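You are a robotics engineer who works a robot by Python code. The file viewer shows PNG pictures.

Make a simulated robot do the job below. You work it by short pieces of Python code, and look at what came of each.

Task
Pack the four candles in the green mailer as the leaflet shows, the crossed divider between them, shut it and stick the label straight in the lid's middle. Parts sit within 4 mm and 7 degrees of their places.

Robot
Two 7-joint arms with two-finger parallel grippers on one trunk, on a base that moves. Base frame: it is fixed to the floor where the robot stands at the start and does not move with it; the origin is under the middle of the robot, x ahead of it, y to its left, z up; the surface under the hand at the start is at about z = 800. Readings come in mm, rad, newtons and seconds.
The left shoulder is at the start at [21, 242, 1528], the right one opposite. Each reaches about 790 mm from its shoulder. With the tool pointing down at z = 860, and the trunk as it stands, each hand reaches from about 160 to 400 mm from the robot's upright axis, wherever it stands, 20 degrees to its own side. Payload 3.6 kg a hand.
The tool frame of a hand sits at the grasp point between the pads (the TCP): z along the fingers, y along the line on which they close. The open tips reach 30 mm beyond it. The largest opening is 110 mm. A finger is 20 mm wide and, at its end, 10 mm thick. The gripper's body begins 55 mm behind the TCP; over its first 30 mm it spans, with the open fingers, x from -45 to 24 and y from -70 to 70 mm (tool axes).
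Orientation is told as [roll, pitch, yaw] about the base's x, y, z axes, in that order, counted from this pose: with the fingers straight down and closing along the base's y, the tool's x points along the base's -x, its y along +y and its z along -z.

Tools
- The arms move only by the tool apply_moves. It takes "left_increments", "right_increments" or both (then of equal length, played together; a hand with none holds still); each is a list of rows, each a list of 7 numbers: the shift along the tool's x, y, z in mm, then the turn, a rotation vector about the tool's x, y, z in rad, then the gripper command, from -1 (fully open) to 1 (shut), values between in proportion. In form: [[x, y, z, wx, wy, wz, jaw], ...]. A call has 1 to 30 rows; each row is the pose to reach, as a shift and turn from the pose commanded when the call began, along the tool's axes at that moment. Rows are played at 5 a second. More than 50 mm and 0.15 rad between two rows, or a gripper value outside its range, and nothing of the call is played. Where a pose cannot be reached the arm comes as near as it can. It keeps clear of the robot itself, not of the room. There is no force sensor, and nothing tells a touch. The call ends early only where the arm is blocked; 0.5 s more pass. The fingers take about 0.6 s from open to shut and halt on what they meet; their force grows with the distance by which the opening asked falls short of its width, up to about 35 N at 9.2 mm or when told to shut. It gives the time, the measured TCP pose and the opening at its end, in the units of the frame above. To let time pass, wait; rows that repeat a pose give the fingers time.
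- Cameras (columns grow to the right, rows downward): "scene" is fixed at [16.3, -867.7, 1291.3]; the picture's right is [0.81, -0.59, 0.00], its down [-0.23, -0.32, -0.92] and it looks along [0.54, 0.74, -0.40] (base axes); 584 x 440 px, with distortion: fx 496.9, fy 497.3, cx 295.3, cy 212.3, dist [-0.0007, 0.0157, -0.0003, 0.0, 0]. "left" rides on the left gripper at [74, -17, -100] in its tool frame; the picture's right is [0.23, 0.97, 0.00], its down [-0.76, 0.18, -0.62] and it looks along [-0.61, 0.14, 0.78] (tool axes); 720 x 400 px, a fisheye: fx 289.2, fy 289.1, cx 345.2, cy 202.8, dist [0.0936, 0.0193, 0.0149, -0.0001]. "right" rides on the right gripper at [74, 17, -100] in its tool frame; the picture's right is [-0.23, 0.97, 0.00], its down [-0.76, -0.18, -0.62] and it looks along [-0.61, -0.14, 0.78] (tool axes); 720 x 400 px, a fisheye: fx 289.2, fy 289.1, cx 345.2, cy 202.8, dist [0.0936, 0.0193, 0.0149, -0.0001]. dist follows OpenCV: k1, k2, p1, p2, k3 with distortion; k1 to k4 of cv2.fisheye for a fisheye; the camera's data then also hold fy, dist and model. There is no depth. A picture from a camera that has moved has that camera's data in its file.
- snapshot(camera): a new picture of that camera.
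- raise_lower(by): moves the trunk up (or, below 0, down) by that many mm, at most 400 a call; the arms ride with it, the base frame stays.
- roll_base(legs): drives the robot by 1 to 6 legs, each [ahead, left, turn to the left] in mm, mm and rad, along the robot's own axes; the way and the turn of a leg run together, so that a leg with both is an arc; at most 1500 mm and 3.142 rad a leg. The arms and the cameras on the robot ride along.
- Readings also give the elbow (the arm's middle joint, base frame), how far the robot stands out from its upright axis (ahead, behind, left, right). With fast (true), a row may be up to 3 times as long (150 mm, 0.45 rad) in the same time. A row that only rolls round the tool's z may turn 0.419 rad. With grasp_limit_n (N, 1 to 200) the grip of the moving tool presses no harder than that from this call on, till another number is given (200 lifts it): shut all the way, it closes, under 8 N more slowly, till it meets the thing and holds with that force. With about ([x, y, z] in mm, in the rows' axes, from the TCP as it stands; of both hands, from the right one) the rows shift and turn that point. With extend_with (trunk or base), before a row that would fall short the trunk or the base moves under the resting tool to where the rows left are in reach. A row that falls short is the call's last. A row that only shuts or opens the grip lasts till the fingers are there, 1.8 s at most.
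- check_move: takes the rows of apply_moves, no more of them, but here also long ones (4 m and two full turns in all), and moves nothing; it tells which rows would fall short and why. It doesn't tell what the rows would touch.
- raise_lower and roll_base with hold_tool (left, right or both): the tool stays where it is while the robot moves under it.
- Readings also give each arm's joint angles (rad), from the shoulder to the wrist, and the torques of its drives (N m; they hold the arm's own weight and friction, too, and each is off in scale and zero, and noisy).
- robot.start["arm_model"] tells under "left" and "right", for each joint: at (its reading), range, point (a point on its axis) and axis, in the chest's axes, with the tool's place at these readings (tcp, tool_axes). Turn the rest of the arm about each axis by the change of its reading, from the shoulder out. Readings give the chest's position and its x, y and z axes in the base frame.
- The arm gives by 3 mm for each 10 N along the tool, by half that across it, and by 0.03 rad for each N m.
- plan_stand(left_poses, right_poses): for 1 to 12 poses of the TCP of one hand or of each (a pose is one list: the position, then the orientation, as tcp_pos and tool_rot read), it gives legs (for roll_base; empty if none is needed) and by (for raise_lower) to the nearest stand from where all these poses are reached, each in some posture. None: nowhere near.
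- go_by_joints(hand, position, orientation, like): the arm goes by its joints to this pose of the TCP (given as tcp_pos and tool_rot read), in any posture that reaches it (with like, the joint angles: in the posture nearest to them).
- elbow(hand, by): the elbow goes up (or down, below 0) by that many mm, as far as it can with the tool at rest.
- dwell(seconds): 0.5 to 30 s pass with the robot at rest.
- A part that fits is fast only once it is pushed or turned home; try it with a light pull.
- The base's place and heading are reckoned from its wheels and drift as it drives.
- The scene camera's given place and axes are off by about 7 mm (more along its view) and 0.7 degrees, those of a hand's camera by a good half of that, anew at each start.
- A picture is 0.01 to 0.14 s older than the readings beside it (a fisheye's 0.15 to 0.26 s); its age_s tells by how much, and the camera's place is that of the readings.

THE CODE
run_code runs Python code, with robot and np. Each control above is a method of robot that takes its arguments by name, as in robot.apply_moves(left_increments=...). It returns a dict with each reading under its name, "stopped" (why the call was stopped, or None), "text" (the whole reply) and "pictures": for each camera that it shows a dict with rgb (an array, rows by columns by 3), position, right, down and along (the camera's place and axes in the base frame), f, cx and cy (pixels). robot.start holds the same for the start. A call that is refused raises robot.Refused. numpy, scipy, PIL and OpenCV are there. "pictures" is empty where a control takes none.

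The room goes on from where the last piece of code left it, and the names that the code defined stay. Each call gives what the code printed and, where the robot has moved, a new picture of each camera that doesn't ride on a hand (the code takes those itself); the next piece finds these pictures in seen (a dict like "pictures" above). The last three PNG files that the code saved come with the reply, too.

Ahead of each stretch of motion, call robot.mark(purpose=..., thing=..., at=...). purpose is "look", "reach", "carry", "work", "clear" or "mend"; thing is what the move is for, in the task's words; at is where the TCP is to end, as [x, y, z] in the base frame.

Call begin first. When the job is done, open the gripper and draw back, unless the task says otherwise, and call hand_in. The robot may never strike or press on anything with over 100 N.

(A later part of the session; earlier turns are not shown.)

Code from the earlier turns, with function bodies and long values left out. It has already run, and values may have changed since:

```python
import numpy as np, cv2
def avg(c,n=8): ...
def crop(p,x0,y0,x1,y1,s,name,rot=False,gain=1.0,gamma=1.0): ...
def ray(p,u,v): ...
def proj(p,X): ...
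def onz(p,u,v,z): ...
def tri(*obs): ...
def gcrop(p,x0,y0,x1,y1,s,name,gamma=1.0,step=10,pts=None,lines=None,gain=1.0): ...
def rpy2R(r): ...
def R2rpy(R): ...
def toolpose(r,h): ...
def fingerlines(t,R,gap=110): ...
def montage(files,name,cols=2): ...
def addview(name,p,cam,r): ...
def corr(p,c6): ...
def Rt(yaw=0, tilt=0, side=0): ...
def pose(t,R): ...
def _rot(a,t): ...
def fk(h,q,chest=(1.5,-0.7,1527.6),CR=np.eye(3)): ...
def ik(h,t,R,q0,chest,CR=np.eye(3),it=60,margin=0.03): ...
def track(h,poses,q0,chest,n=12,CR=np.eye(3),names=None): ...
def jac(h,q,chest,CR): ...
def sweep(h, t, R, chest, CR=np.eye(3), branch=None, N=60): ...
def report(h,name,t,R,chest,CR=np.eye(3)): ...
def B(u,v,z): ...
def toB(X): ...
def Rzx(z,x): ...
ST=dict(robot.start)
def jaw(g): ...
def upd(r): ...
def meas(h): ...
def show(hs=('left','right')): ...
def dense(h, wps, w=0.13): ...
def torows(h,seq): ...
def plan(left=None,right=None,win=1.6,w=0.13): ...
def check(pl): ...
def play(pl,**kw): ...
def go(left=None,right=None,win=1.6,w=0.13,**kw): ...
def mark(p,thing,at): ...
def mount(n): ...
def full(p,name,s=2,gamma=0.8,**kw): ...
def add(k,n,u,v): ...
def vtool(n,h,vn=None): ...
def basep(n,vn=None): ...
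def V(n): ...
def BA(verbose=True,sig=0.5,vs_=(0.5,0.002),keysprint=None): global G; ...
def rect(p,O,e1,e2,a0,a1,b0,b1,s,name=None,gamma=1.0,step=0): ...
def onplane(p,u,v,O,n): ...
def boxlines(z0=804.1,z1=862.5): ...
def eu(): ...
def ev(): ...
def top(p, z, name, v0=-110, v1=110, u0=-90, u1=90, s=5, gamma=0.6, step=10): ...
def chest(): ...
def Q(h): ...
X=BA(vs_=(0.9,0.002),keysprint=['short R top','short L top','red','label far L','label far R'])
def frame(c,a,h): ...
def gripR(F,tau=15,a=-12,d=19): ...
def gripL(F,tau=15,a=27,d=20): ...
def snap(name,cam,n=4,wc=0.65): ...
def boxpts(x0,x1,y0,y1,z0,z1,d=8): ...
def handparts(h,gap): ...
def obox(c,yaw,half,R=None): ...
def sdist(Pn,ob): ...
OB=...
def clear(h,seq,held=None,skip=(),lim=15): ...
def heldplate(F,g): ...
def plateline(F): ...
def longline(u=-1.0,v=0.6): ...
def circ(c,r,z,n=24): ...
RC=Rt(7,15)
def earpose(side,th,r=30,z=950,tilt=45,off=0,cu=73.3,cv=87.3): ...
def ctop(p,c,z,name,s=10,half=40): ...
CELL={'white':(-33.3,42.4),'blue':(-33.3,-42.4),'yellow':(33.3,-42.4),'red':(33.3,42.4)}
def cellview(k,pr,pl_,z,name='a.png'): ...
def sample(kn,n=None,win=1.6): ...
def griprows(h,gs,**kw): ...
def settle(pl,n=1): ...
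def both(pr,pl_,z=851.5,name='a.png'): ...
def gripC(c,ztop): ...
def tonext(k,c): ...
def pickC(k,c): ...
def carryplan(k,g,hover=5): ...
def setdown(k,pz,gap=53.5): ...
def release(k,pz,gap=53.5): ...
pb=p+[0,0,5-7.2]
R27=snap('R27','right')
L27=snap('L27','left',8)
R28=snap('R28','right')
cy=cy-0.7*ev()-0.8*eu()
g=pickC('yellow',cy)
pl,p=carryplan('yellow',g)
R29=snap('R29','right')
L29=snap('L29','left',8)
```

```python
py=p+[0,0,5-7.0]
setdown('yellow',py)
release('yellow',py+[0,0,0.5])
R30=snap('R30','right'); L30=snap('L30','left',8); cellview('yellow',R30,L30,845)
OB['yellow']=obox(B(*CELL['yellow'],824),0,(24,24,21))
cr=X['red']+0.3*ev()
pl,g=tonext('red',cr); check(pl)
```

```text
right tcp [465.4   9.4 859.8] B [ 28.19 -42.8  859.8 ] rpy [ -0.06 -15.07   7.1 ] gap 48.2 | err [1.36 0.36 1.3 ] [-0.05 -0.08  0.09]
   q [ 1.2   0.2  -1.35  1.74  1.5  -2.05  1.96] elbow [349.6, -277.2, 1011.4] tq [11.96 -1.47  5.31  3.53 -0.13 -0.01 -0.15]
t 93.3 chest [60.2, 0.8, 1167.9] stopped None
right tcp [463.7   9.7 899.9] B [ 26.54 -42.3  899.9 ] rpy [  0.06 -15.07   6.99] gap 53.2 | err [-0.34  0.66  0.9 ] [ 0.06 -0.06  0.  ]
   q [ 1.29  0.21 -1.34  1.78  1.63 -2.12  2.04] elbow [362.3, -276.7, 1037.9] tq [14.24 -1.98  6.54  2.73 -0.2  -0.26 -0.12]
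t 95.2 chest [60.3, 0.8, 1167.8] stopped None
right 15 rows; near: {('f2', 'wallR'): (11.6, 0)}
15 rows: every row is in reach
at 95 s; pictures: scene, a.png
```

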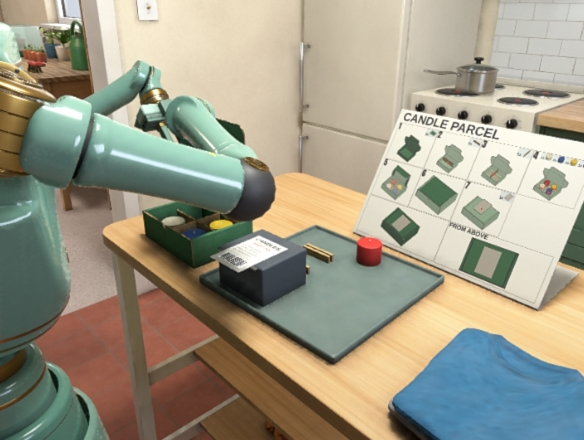

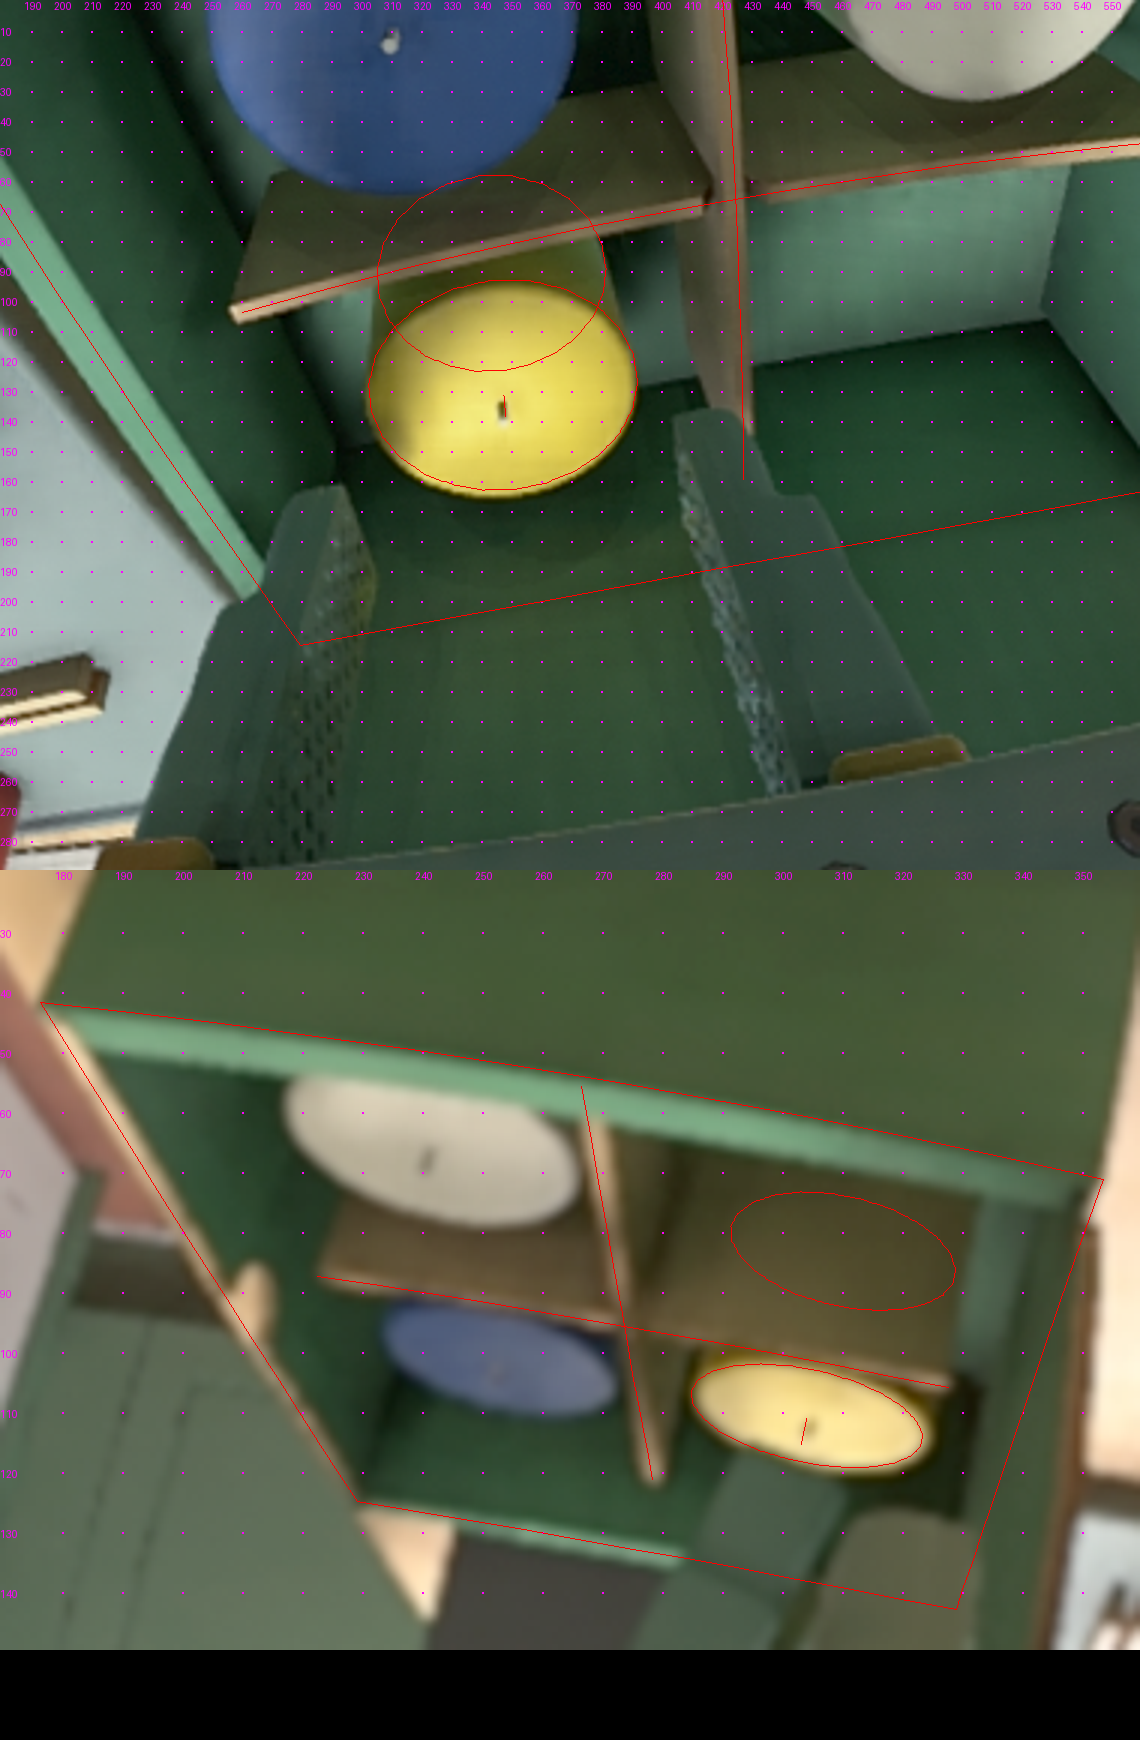

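```python
mark('reach','red candle',g)
play(pl); show(['right'])
R31=snap('R31','right'); ctop(R31,cr,848.5,'b.png')
# wick base check before gripping
im=np.asarray(rect(R31,np.array([cr[0],cr[1],848.5]),-ev(),-eu(),-40,40,-40,20,5)).astype(int)
m=(im[...,0]>im[...,1]+50)&(im[...,0]>im[...,2]+50)
row=m[200]; xs=np.where(row)[0]; col=np.where(m[:,200])[0]
dv=-((xs.min()+xs.max())/2/5-40); du=-(col.min()/5-40)-24.6; print(dv,du,(xs.max()-xs.min())/5)
assert abs(dv)<3 and abs(du)<3
cr=cr+dv*ev()+du*eu()
g=pickC('red',cr)
assert 46<ST['right_finger_gap']<51
pl,p=carryplan('red',g); check(pl)
mark('carry','red candle',p)
play(pl); show(['right'])
R32=snap('R32','right'); L32=snap('L32','left',8); cellview('red',R32,L32,850)
```

```text
right tcp [ 661.  -246.8  892.4] B [ 191.11 -320.93  892.4 ] rpy [  0.06 -14.95   7.1 ] gap 67.5 | err [ 0.29 -3.26 -1.1 ] [0.05 0.05 0.12]
   q [ 1.28  0.48 -0.97  1.12  1.5  -1.76  0.91] elbow [345.2, -363.1, 1049.9] tq [18.23  1.15  5.44  3.53 -0.17  0.07 -0.11]
t 98.7 chest [61.0, 1.0, 1165.9] stopped None
-0.0 2.0 49.6
right tcp [ 661.6 -244.7  864.5] B [ 191.96 -318.92  864.5 ] rpy [  0.17 -14.9    7.05] gap 47.8 | err [-1.09 -1.4  -1.  ] [0.15 0.12 0.09]
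   q [ 1.25  0.45 -0.97  1.06  1.44 -1.68  0.85] elbow [343.5, -354.2, 1041.8] tq [16.46  1.7   4.98  3.98 -0.25 -0.18 -0.03]
t 100.9 chest [60.9, 1.1, 1165.9] stopped None
right 23 rows; near: {('body', 'lid'): (14.0, 18), ('body', 'ears'): (14.0, 18), ('held', 'lid'): (13.2, 19), ('held', 'ears'): (13.2, 18), ('held', 'back'): (12.9, 22), ('held', 'long'): (7.3, 17), ('f2', 'short'): (10.3, 19), ('f1', 'wallL'): (12.8, 22)}
23 rows: every row is in reach
right tcp [453.8  93.7 865.9] B [ 26.95  42.28 865.9 ] rpy [  0.06 -14.9    7.05] gap 47.8 | err [-0.13 -0.14  0.4 ] [0.04 0.11 0.06]
   q [ 1.26 -0.05 -1.42  1.51  1.5  -2.02  2.01] elbow [354.2, -195.6, 1026.3] tq [14.48 -4.04  6.18  3.7  -0.33 -0.2  -0.07]
t 105.6 chest [60.3, -0.0, 1166.8] stopped None
at 106 s; pictures: scene, b.png, a.png
```

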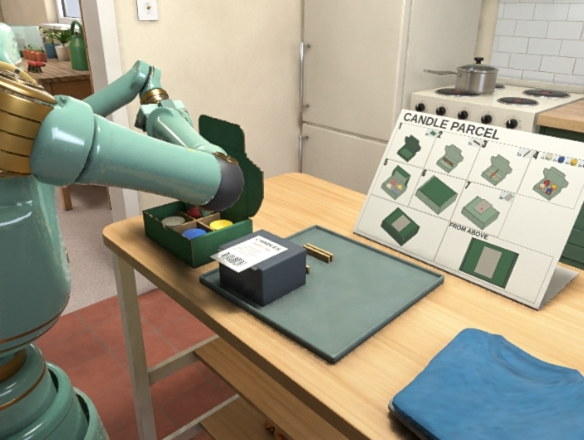

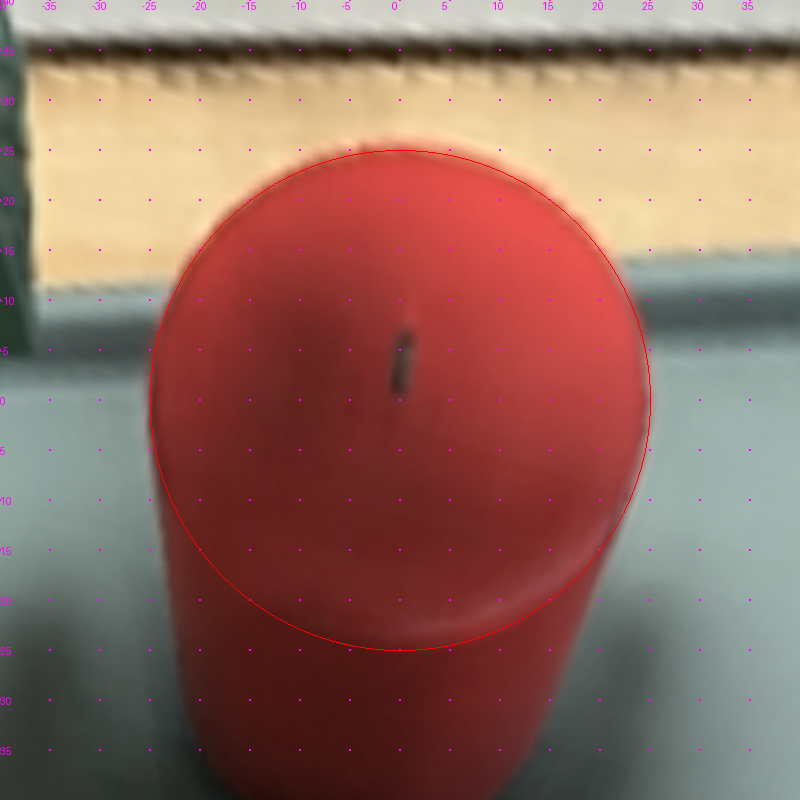

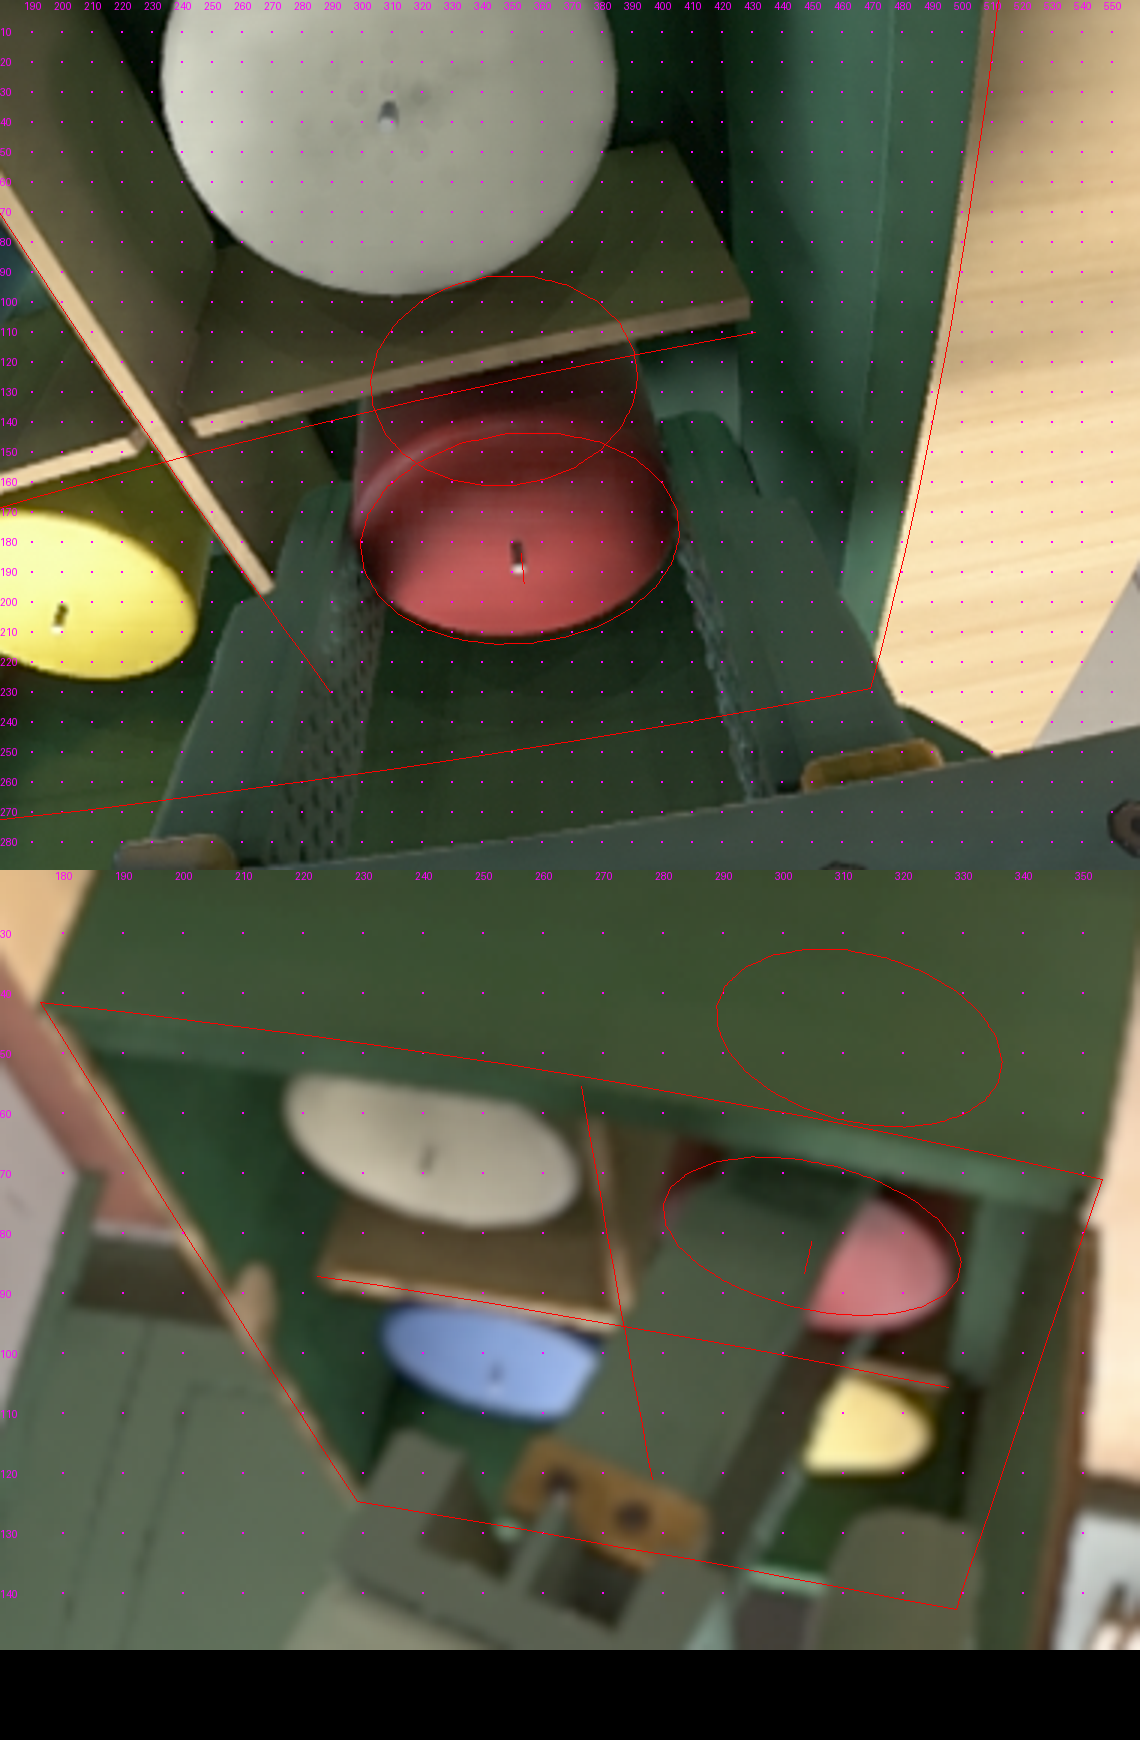

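```python
prd=p+[0,0,5-7.8]+1.9*eu()+0.5*ev()
setdown('red',prd)
release('red',prd+[0,0,0.5])
R33=snap('R33','right'); L33=snap('L33','left',8); cellview('red',R33,L33,845); both(R33,L33,845,'b.png')
OB['red']=obox(B(*CELL['red'],824),0,(24,24,21))
```

```text
right tcp [456.   95.8 859.8] B [ 29.39  44.1  859.8 ] rpy [  0.06 -14.9    7.05] gap 47.8 | err [0.24 1.24 2.1 ] [0.04 0.11 0.06]
   q [ 1.25 -0.06 -1.42  1.49  1.48 -2.    1.99] elbow [352.2, -194.0, 1024.7] tq [12.87 -3.75  5.77  3.05 -0.19 -0.08 -0.03]
t 106.5 chest [59.4, 0.8, 1167.4] stopped None
right tcp [455.8  95.  897.6] B [ 29.1   43.33 897.6 ] rpy [  0.06 -14.84   7.05] gap 53.1 | err [ 0.04  0.44 -0.6 ] [0.04 0.17 0.06]
   q [ 1.33 -0.06 -1.39  1.53  1.6  -2.08  2.06] elbow [368.2, -195.4, 1044.6] tq [14.16 -4.24  6.21  2.92 -0.27 -0.2  -0.04]
t 108.9 chest [60.2, -0.2, 1167.1] stopped None
at 109 s; pictures: scene, a.png, b.png
```

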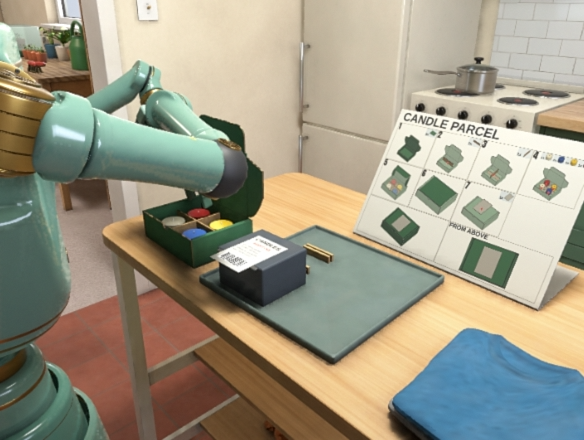

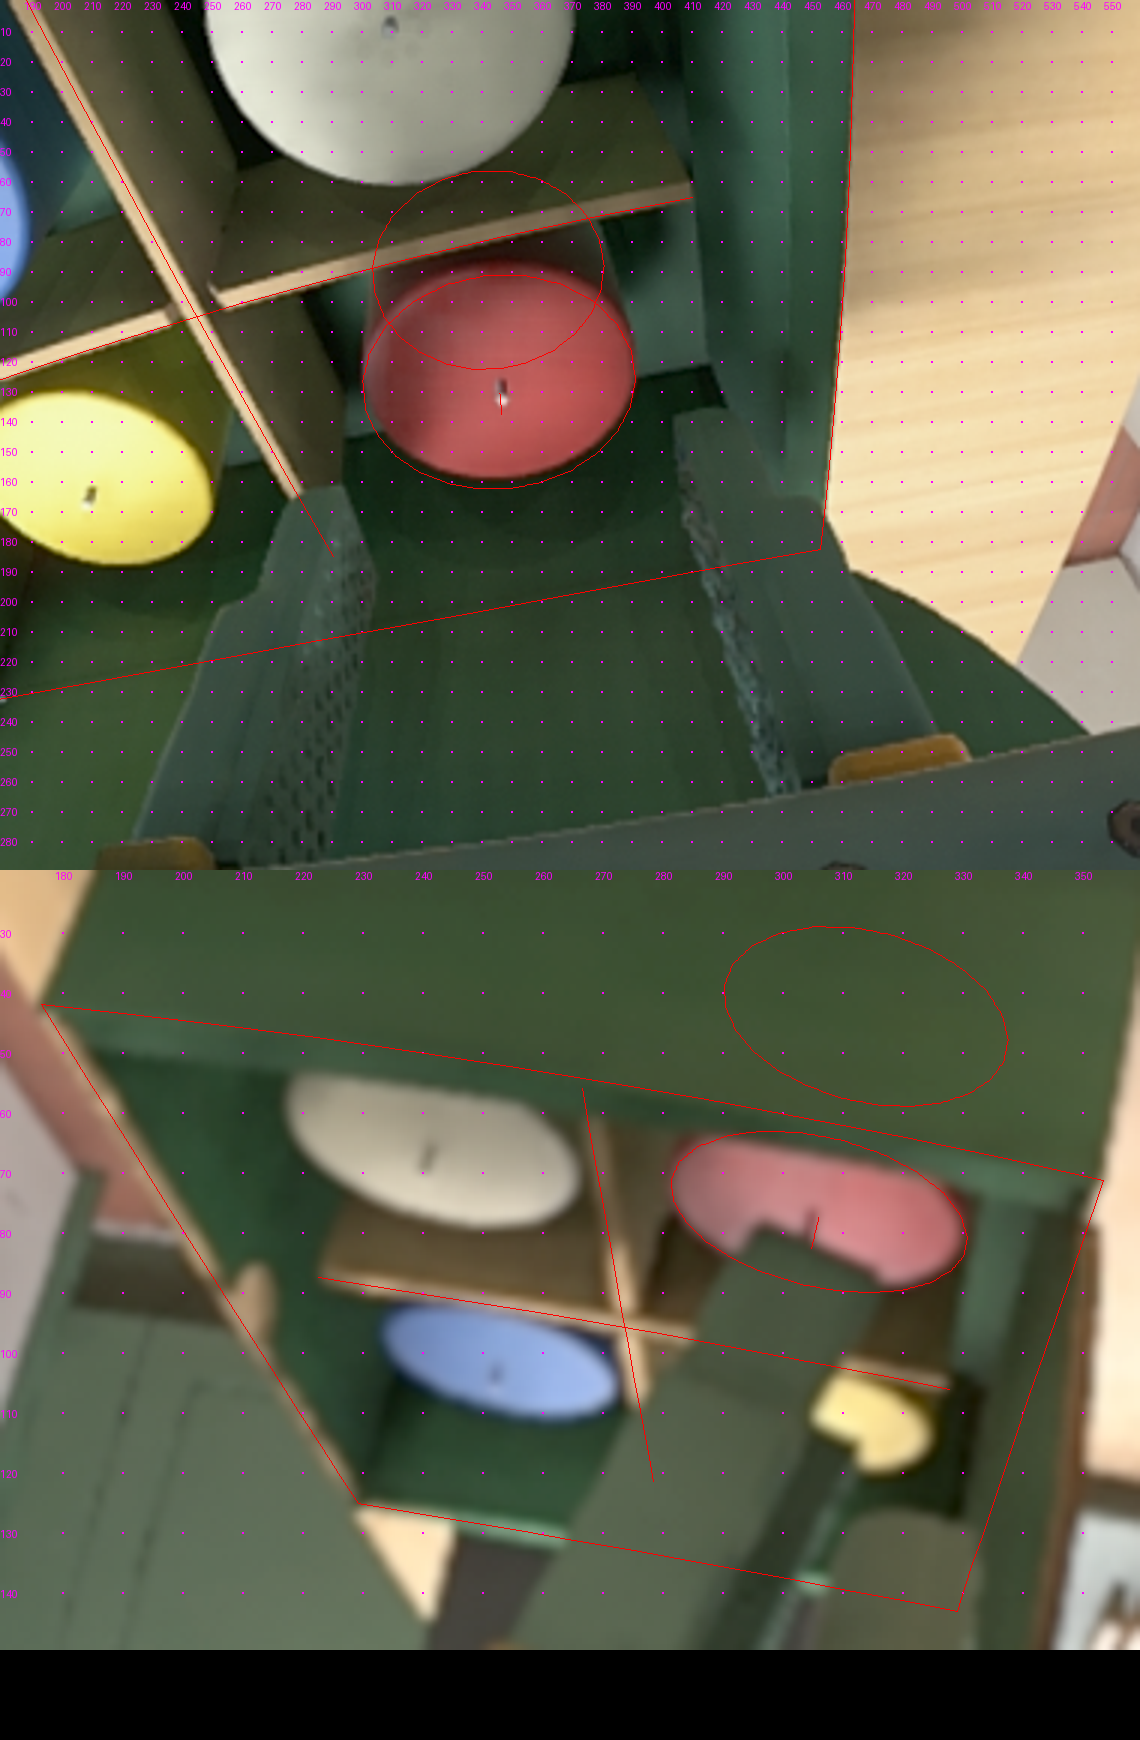

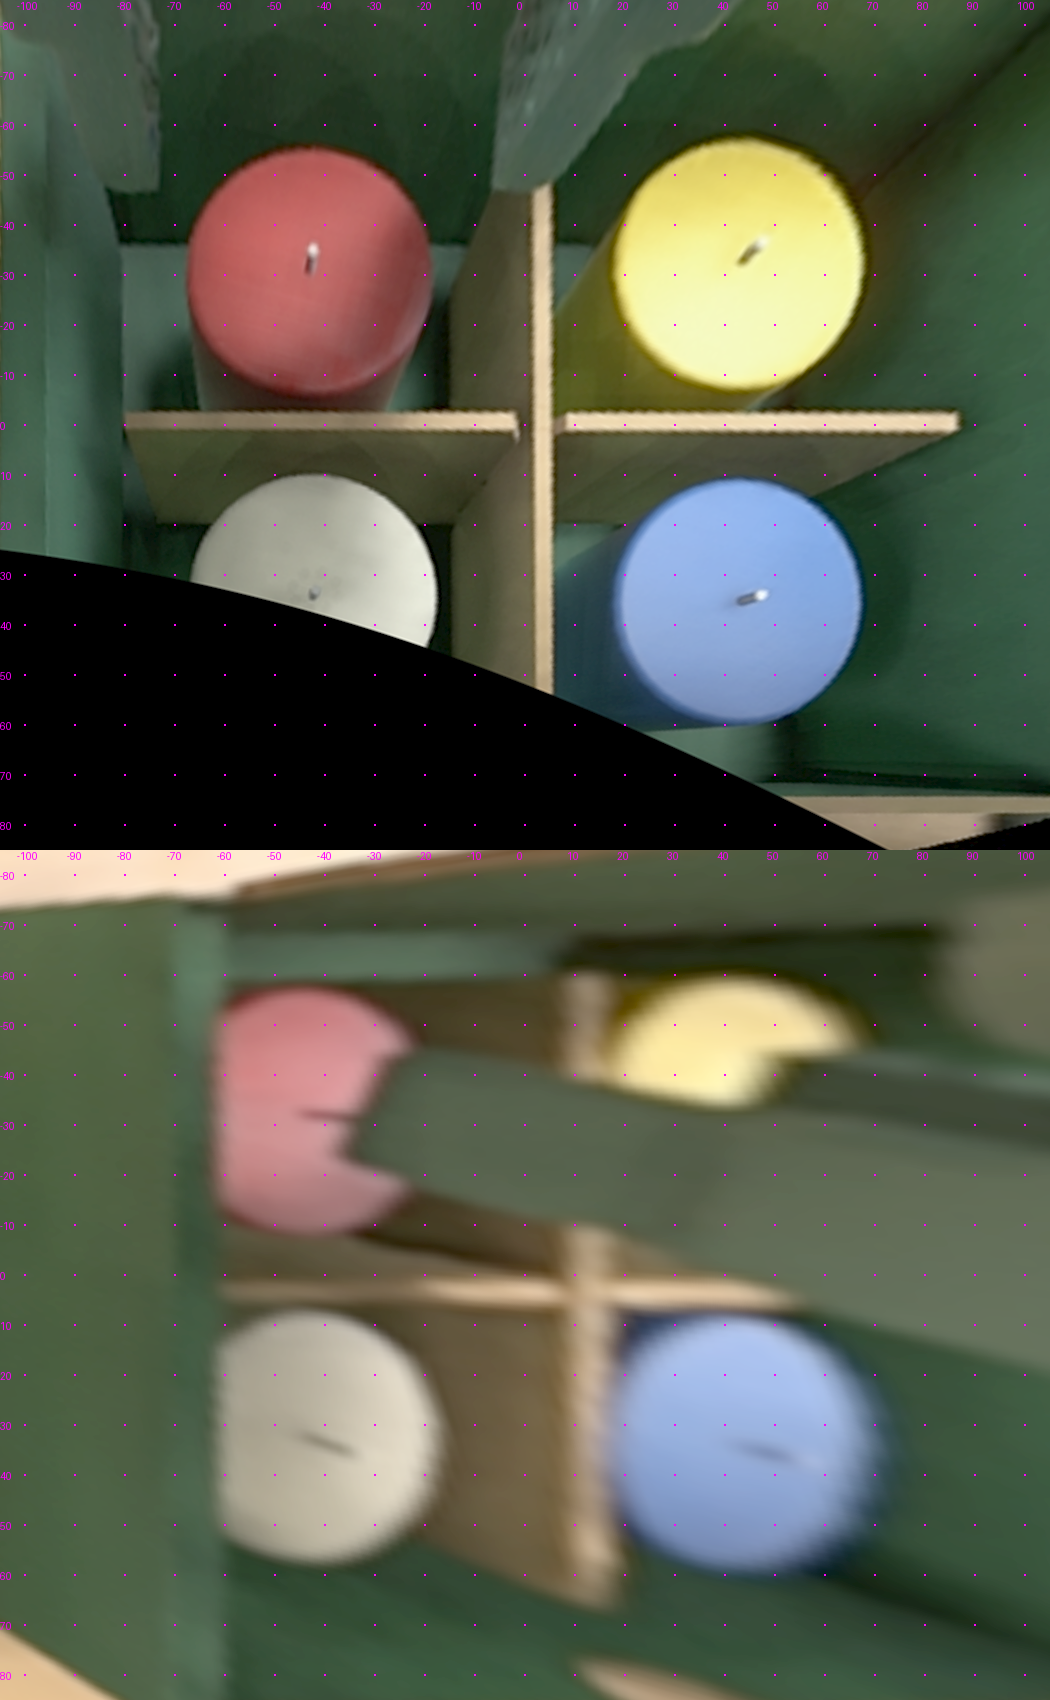

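```python
wR=earpose(-1,0,r=78)
pl=plan(right=[(B(10,20,950),RC,40,30),(B(0,-90,975),Rt(35,25),20,40),(B(35,-190,975),Rt(84,40),20,35),(wR[0],wR[1],20,25)])
pl=settle(pl); clear('right',pl['right']); check(pl)
ch,CR=chest()
track('left',[earpose(1,a,r=32) for a in(0,50,100,135)],Q('left'),ch,CR=CR)
track('right',[wR]+[earpose(-1,a,r=32) for a in(0,50,100,135)],Q('right'),ch,CR=CR)
mark('reach',"lid's right side flap",wR[0])
play(pl); show(['right'])
R34=snap('R34','right'); L34=snap('L34','left')
def lidlines(lid=90,eL=0,eR=0,fl=0):
    a=np.radians(lid); d=-np.cos(a)*eu()+np.sin(a)*np.array([0,0,1.]); nin=-np.sin(a)*eu()-np.cos(a)*np.array([0,0,1.]); H=B(73.3,0,862.5)
    Pt=lambda s,v,n=0:H+s*d+v*ev()+n*nin
    Ls=[[Pt(0,87.3),Pt(142,87.3),Pt(142,-87.3),Pt(0,-87.3),Pt(0,87.3)]]
    for side,th in((1,eL),(-1,eR)):
        c,s=np.cos(np.radians(th)),np.sin(np.radians(th))
        Ls.append([Pt(h,side*(87.3+r*c),r*s) for r,h in[(0,3),(15,6),(30,18),(43,38),(52,62),(52,118),(0,138)]])
    c,s=np.cos(np.radians(fl)),np.sin(np.radians(fl))
    Ls.append([Pt(142+r*c,v,r*s) for r,v in[(0,85),(42,81),(53,70),(53,-70),(42,-81),(0,-85)]])
    return Ls
full(R34,'a.png',gamma=0.6,lines=lidlines())
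_=rect(V('S0'),B(73.3,0,0),-ev(),np.array([0,0,-1.]),-160,160,-1080,-840,4,'b.png',0.6,10)
_=rect(V('R10'),B(71.7,0,0),-ev(),np.array([0,0,-1.]),-160,160,-1080,-840,4,'c.png',0.6,10)
```

```text
right 18 rows; near: {('body', 'lid'): (15.0, 0), ('body', 'ears'): (15.0, 0)}
18 rows: every row is in reach
0 [487.83 196.85 971.21] q [ 0.74  0.69 -0.32  1.86  2.15 -1.93 -0.14] err 0.0 elbow [236. 432. 971.]
1 [449.69 173.01 971.21] q [ 0.49  0.65 -0.34  2.43  1.32 -1.85  0.89] err 0.0 elbow [187. 423. 933.]
2 [443.43 128.47 971.21] q [ 0.48 -0.02 -0.63  2.35  0.76 -2.83  1.85] err 0.0 elbow [198. 219. 875.]
3 [461.55 102.1  971.21] q [ 0.51 -0.37 -0.57  1.93  0.19 -2.83  2.11] err 8.5 elbow [199. 114. 904.]
0 [ 527.68 -127.74  971.21] q [ 1.12  0.63 -0.8   1.56  2.26 -1.76 -0.43] err 0.1 elbow [ 307. -408. 1028.]
1 [522.08 -82.08 971.21] q [ 1.13  0.54 -0.84  1.58  2.17 -1.7  -0.36] err 0.0 elbow [ 319. -385. 1022.]
2 [479.3  -68.18 971.21] q [ 0.97  0.65 -0.9   2.21  1.27 -1.53  0.86] err 0.0 elbow [ 281. -412.  995.]
3 [462.45 -26.48 971.21] q [ 0.87  0.11 -1.02  2.14  1.19 -2.78  2.27] err 0.0 elbow [ 294. -252.  936.]
4 [473.66   3.5  971.21] q [ 0.64 -0.37 -0.79  1.72  0.46 -2.83  2.29] err 22.3 elbow [ 228. -109.  922.]
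right tcp [ 527.6 -127.1  972.4] B [  73.29 -185.87  972.4 ] rpy [ -0.06 -45.09  97.17] gap 20.2 | err [-0.08  0.64  1.19] [ 0.1  -0.03  0.13]
   q [ 1.03  0.55 -0.63  1.56  2.22 -1.92 -0.34] elbow [304.6, -388.0, 1000.8] tq [14.86  2.36  5.15  4.56  0.42  0.49  0.05]
t 112.6 chest [59.2, 0.7, 1167.3] stopped None
at 113 s; pictures: scene, a.png, b.png, c.png
```

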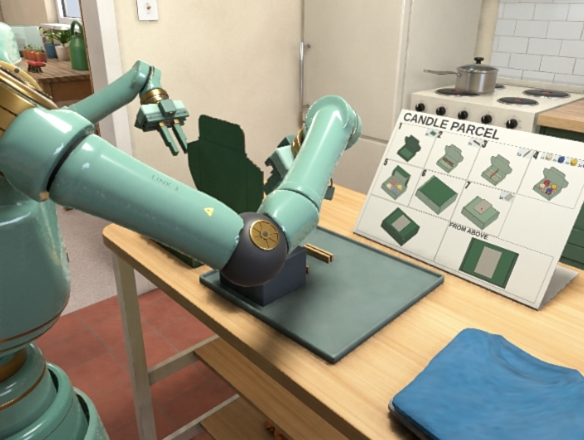

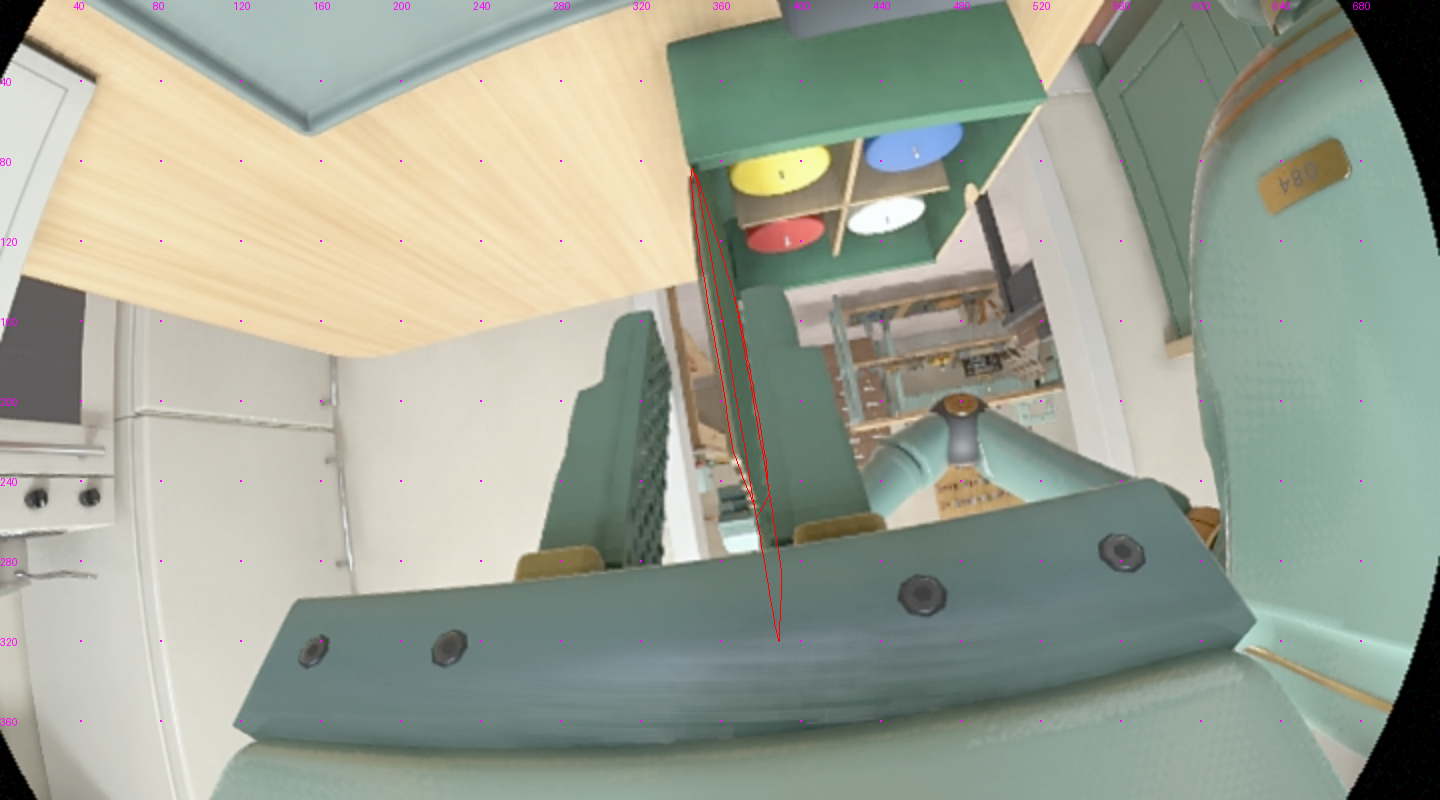

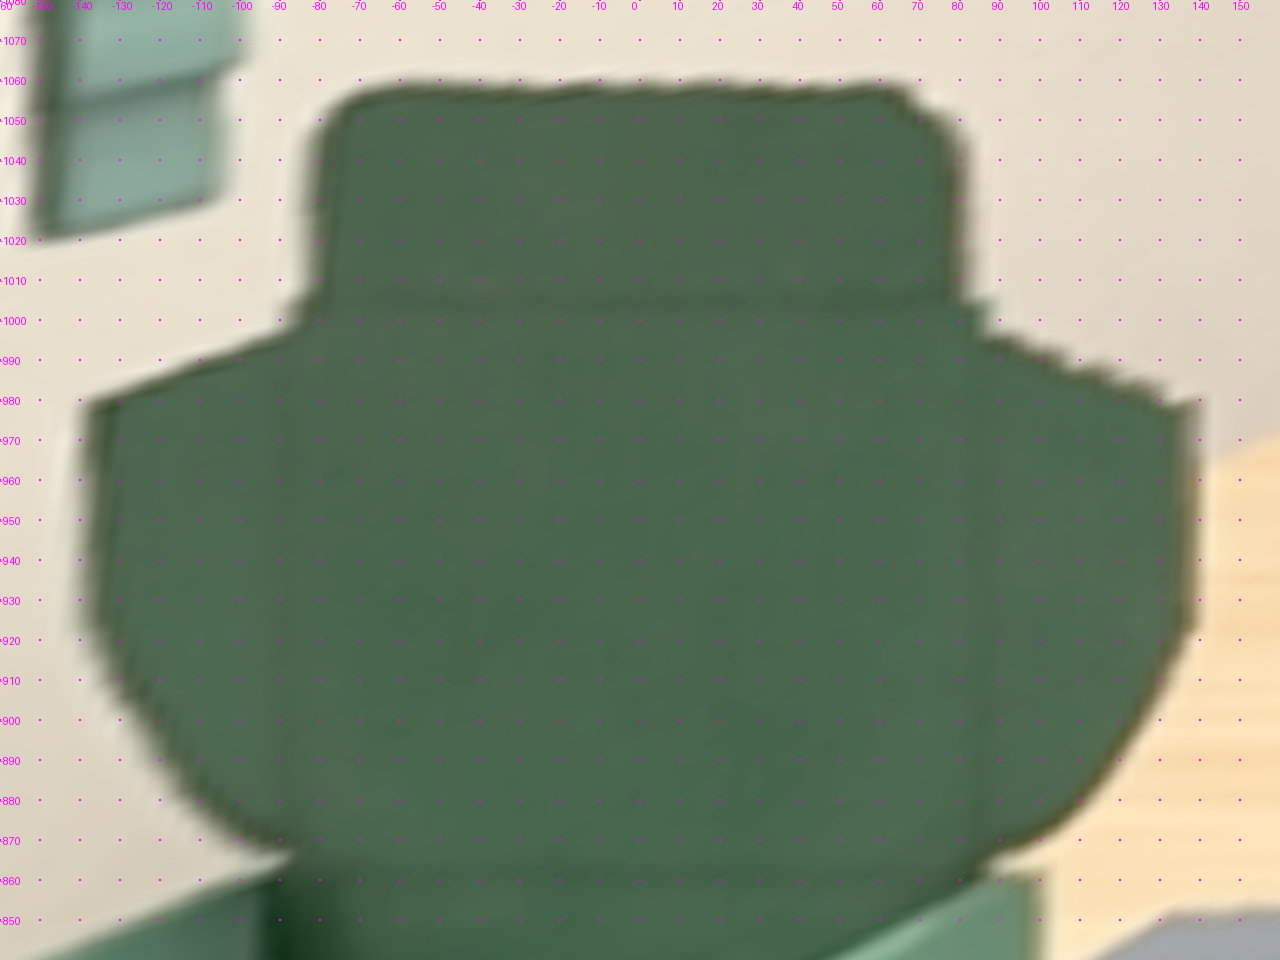

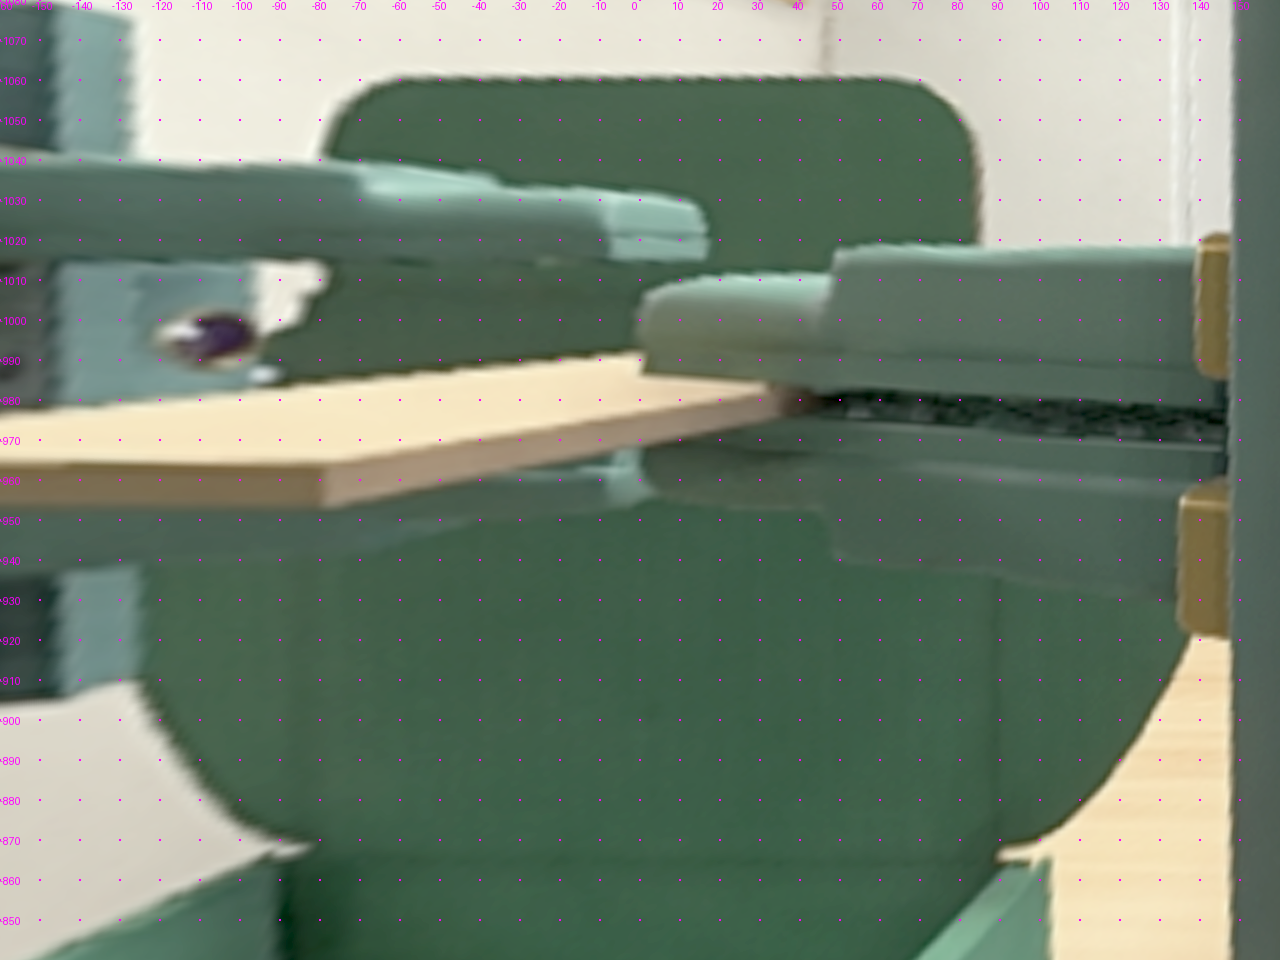

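```python
def EP(side,th,r=34,z=955,tilt=26,off=0): return earpose(side,th,r=r,z=z,tilt=tilt,off=off,cv=87.5)
track('left',[EP(1,a) for a in(0,50,100,120,135)],Q('left'),ch,CR=CR)
track('right',[EP(-1,a) for a in(0,50,100,120,135)],Q('right'),ch,CR=CR)
for a in(100,135): report('left',a,*EP(1,a),ch,CR); report('right',a,*EP(-1,a),ch,CR)
for h,s in(('left',1),('right',-1)):
    print(robot.check_move(**{h+'_increments':torows(h,[(*EP(s,a),8) for a in range(0,140,9)])})['text'])
    for a in(100,120,135): clear(h,[(*EP(s,a),8)],skip=('ears',))
```

```text
0 [488.54 191.03 981.96] q [ 1.01  0.72 -0.61  1.88  2.15 -2.13  0.16] err 0.0 elbow [ 279.  436. 1020.]
1 [454.75 169.91 981.96] q [ 1.03  0.79 -0.78  2.27  1.75 -2.05  1.26] err 0.0 elbow [ 270.  450. 1028.]
2 [449.2  130.45 981.96] q [ 1.47  0.58 -1.33  2.22  1.92 -2.43  2.7 ] err 0.0 elbow [ 348.  390. 1098.]
3 [456.63 115.85 981.96] q [ 1.87  0.45 -1.75  2.07  1.98 -2.09  2.97] err 0.0 elbow [ 371.  351. 1199.]
4 [465.26 107.08 981.96] q [ 2.24  0.22 -2.16  1.93  2.09 -1.61  2.97] err 0.0 elbow [ 359.  285. 1299.]
0 [521.36 -76.26 981.96] q [ 1.25  0.44 -0.89  1.6   2.11 -2.05 -0.01] err 0.0 elbow [ 347. -353. 1044.]
1 [483.46 -63.95 981.96] q [ 1.25  0.53 -1.04  2.03  1.7  -1.92  1.08] err 0.0 elbow [ 336. -378. 1046.]
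2 [468.53 -27.   981.96] q [ 1.54  0.31 -1.41  1.99  1.77 -2.23  2.42] err 0.0 elbow [ 380. -309. 1108.]
3 [472.21 -11.04 981.96] q [ 1.67  0.18 -1.54  1.83  1.93 -2.27  2.83] err 0.0 elbow [ 391. -268. 1145.]
4 [478.46  -0.44 981.96] q [ 1.87  0.07 -1.75  1.68  2.04 -2.07  2.97] err 0.1 elbow [ 390. -234. 1201.]
l 100  | m0.30 ez1059..1382 q[ 1.5  0.6 -1.3  2.2  1.9 -2.4  2.7] e[ 348.  390. 1101.] | m0.30 ez1145..1382 q[ 1.9  0.6 -1.8  2.2 -2.5  1.8 -1.8] e[ 352.  389. 1212.]
r 100  | m0.52 ez1032..1387 q[ 2.1  0.2 -2.   2.  -2.2  1.5 -1.7] e[ 372. -288. 1267.] | m0.52 ez1015..1387 q[ 2.1  0.2 -2.   2.   1.7 -1.5  2.3] e[ 372. -288. 1267.]
l 135  | m0.19 ez1121..1374 q[ 2.4  0.1 -2.4  1.9  2.1 -1.3  2.8] e[ 333.  239. 1348.] | m0.58 ez1161..1374 q[ 2.1  0.3 -2.   1.9 -2.2  1.9 -1.2] e[ 371.  308. 1258.]
r 135  | m0.45 ez1095..1356 q[ 1.9  0.1 -1.8  1.7 -2.4  2.  -1.5] e[ 388. -230. 1218.] | m0.30 ez1095..1356 q[ 2.3 -0.1 -2.2  1.7  2.1 -1.4  2.7] e[ 353. -186. 1307.]
every row is in reach
left 1 rows; near: {}
left 1 rows; near: {('f2', 'lid'): (12.7, 0), ('body', 'lid'): (11.4, 0)}
left 1 rows; near: {('f2', 'lid'): (5.8, 0), ('body', 'lid'): (-1.6, 0)}
every row is in reach
right 1 rows; near: {}
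right 1 rows; near: {('f1', 'lid'): (12.7, 0), ('body', 'lid'): (11.4, 0)}
right 1 rows; near: {('f1', 'lid'): (5.8, 0), ('body', 'lid'): (-1.6, 0)}
at 113 s; pictures: scene
```

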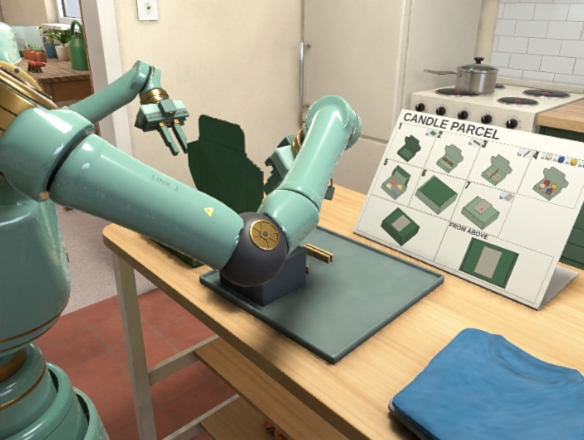

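```python
l0,r0=EP(1,0),EP(-1,0)
pl=plan(left=[(*l0,20,14),(None,None,8,10,1)],right=[(*r0,20,14),(None,None,8,10,1)],win=1.2)
mark('reach',"lid's side flaps",l0[0])
play(pl); show()
L35=snap('L35','left'); R35=snap('R35','right')
gcrop(L35,230,0,470,290,3,'t/1.bmp',gamma=0.6); gcrop(R35,230,0,470,290,3,'t/2.bmp',gamma=0.6); montage(['t/1.bmp','t/2.bmp'],'a.png')
def arc(side,a0,a1,gap=8,**kw): return [(*EP(side,a,**kw),gap,40) for a in np.linspace(a0,a1,int(abs(a1-a0)/5)+2)[1:]]
pl=settle(plan(left=arc(1,0,100),w=0.12)); check(pl)
mark('work',"lid's left side flap (fold in)",pl['left'][-1][0])
play(pl); show()
L36=snap('L36','left'); R36=snap('R36','right')
full(L36,'b.png',gamma=0.6,lines=lidlines(eL=100)); full(R36,'c.png',gamma=0.6,lines=lidlines(eL=100))
```

```text
left tcp [487.9 190.4 982.8] B [ 72.58 134.1  982.8 ] rpy [ -0.11 -25.84 -83.08] gap 7.3 | err [-0.64 -0.63  0.84] [ 0.15  0.12 -0.13]
   q [ 1.02  0.72 -0.61  1.88  2.16 -2.14  0.17] elbow [277.8, 436.0, 1019.8] tq [11.06  3.12  6.49  2.68  0.16  0.46 -0.05]
right tcp [521.5 -75.9 979.4] B [  73.48 -134.31  979.4 ] rpy [ -0.06 -25.95  97.  ] gap 8.4 | err [ 0.14  0.36 -2.56] [-0.04 -0.06 -0.02]
   q [ 1.26  0.44 -0.9   1.6   2.11 -2.04 -0.02] elbow [347.5, -355.0, 1047.5] tq [15.72  0.73  6.2   3.76  0.21  0.19 -0.13]
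t 114.6 chest [59.1, 0.5, 1166.5] stopped None
18 rows: every row is in reach
left tcp [447.1 130.1 982.9] B [ 24.74  79.23 982.9 ] rpy [  0.   -26.01  16.9 ] gap 7.9 | err [-2.1  -0.35  0.94] [ 0.   -0.01 -0.1 ]
   q [ 1.51  0.59 -1.37  2.22  1.91 -2.38  2.68] elbow [351.4, 390.4, 1108.1] tq [11.42 -0.19  6.48  0.73 -0.3  -0.26  0.06]
right tcp [521.6 -76.  979.5] B [  73.57 -134.42  979.5 ] rpy [ -0.06 -25.95  97.  ] gap 8.4 | err [ 0.24  0.26 -2.46] [-0.04 -0.06 -0.02]
   q [ 1.25  0.44 -0.9   1.6   2.11 -2.04 -0.02] elbow [344.6, -356.3, 1044.0] tq [15.43 -0.13  5.56  3.69  0.34  0.26 -0.03]
t 118.4 chest [58.8, 0.4, 1166.9] stopped None
at 118 s; pictures: scene, a.png, b.png, c.png
```

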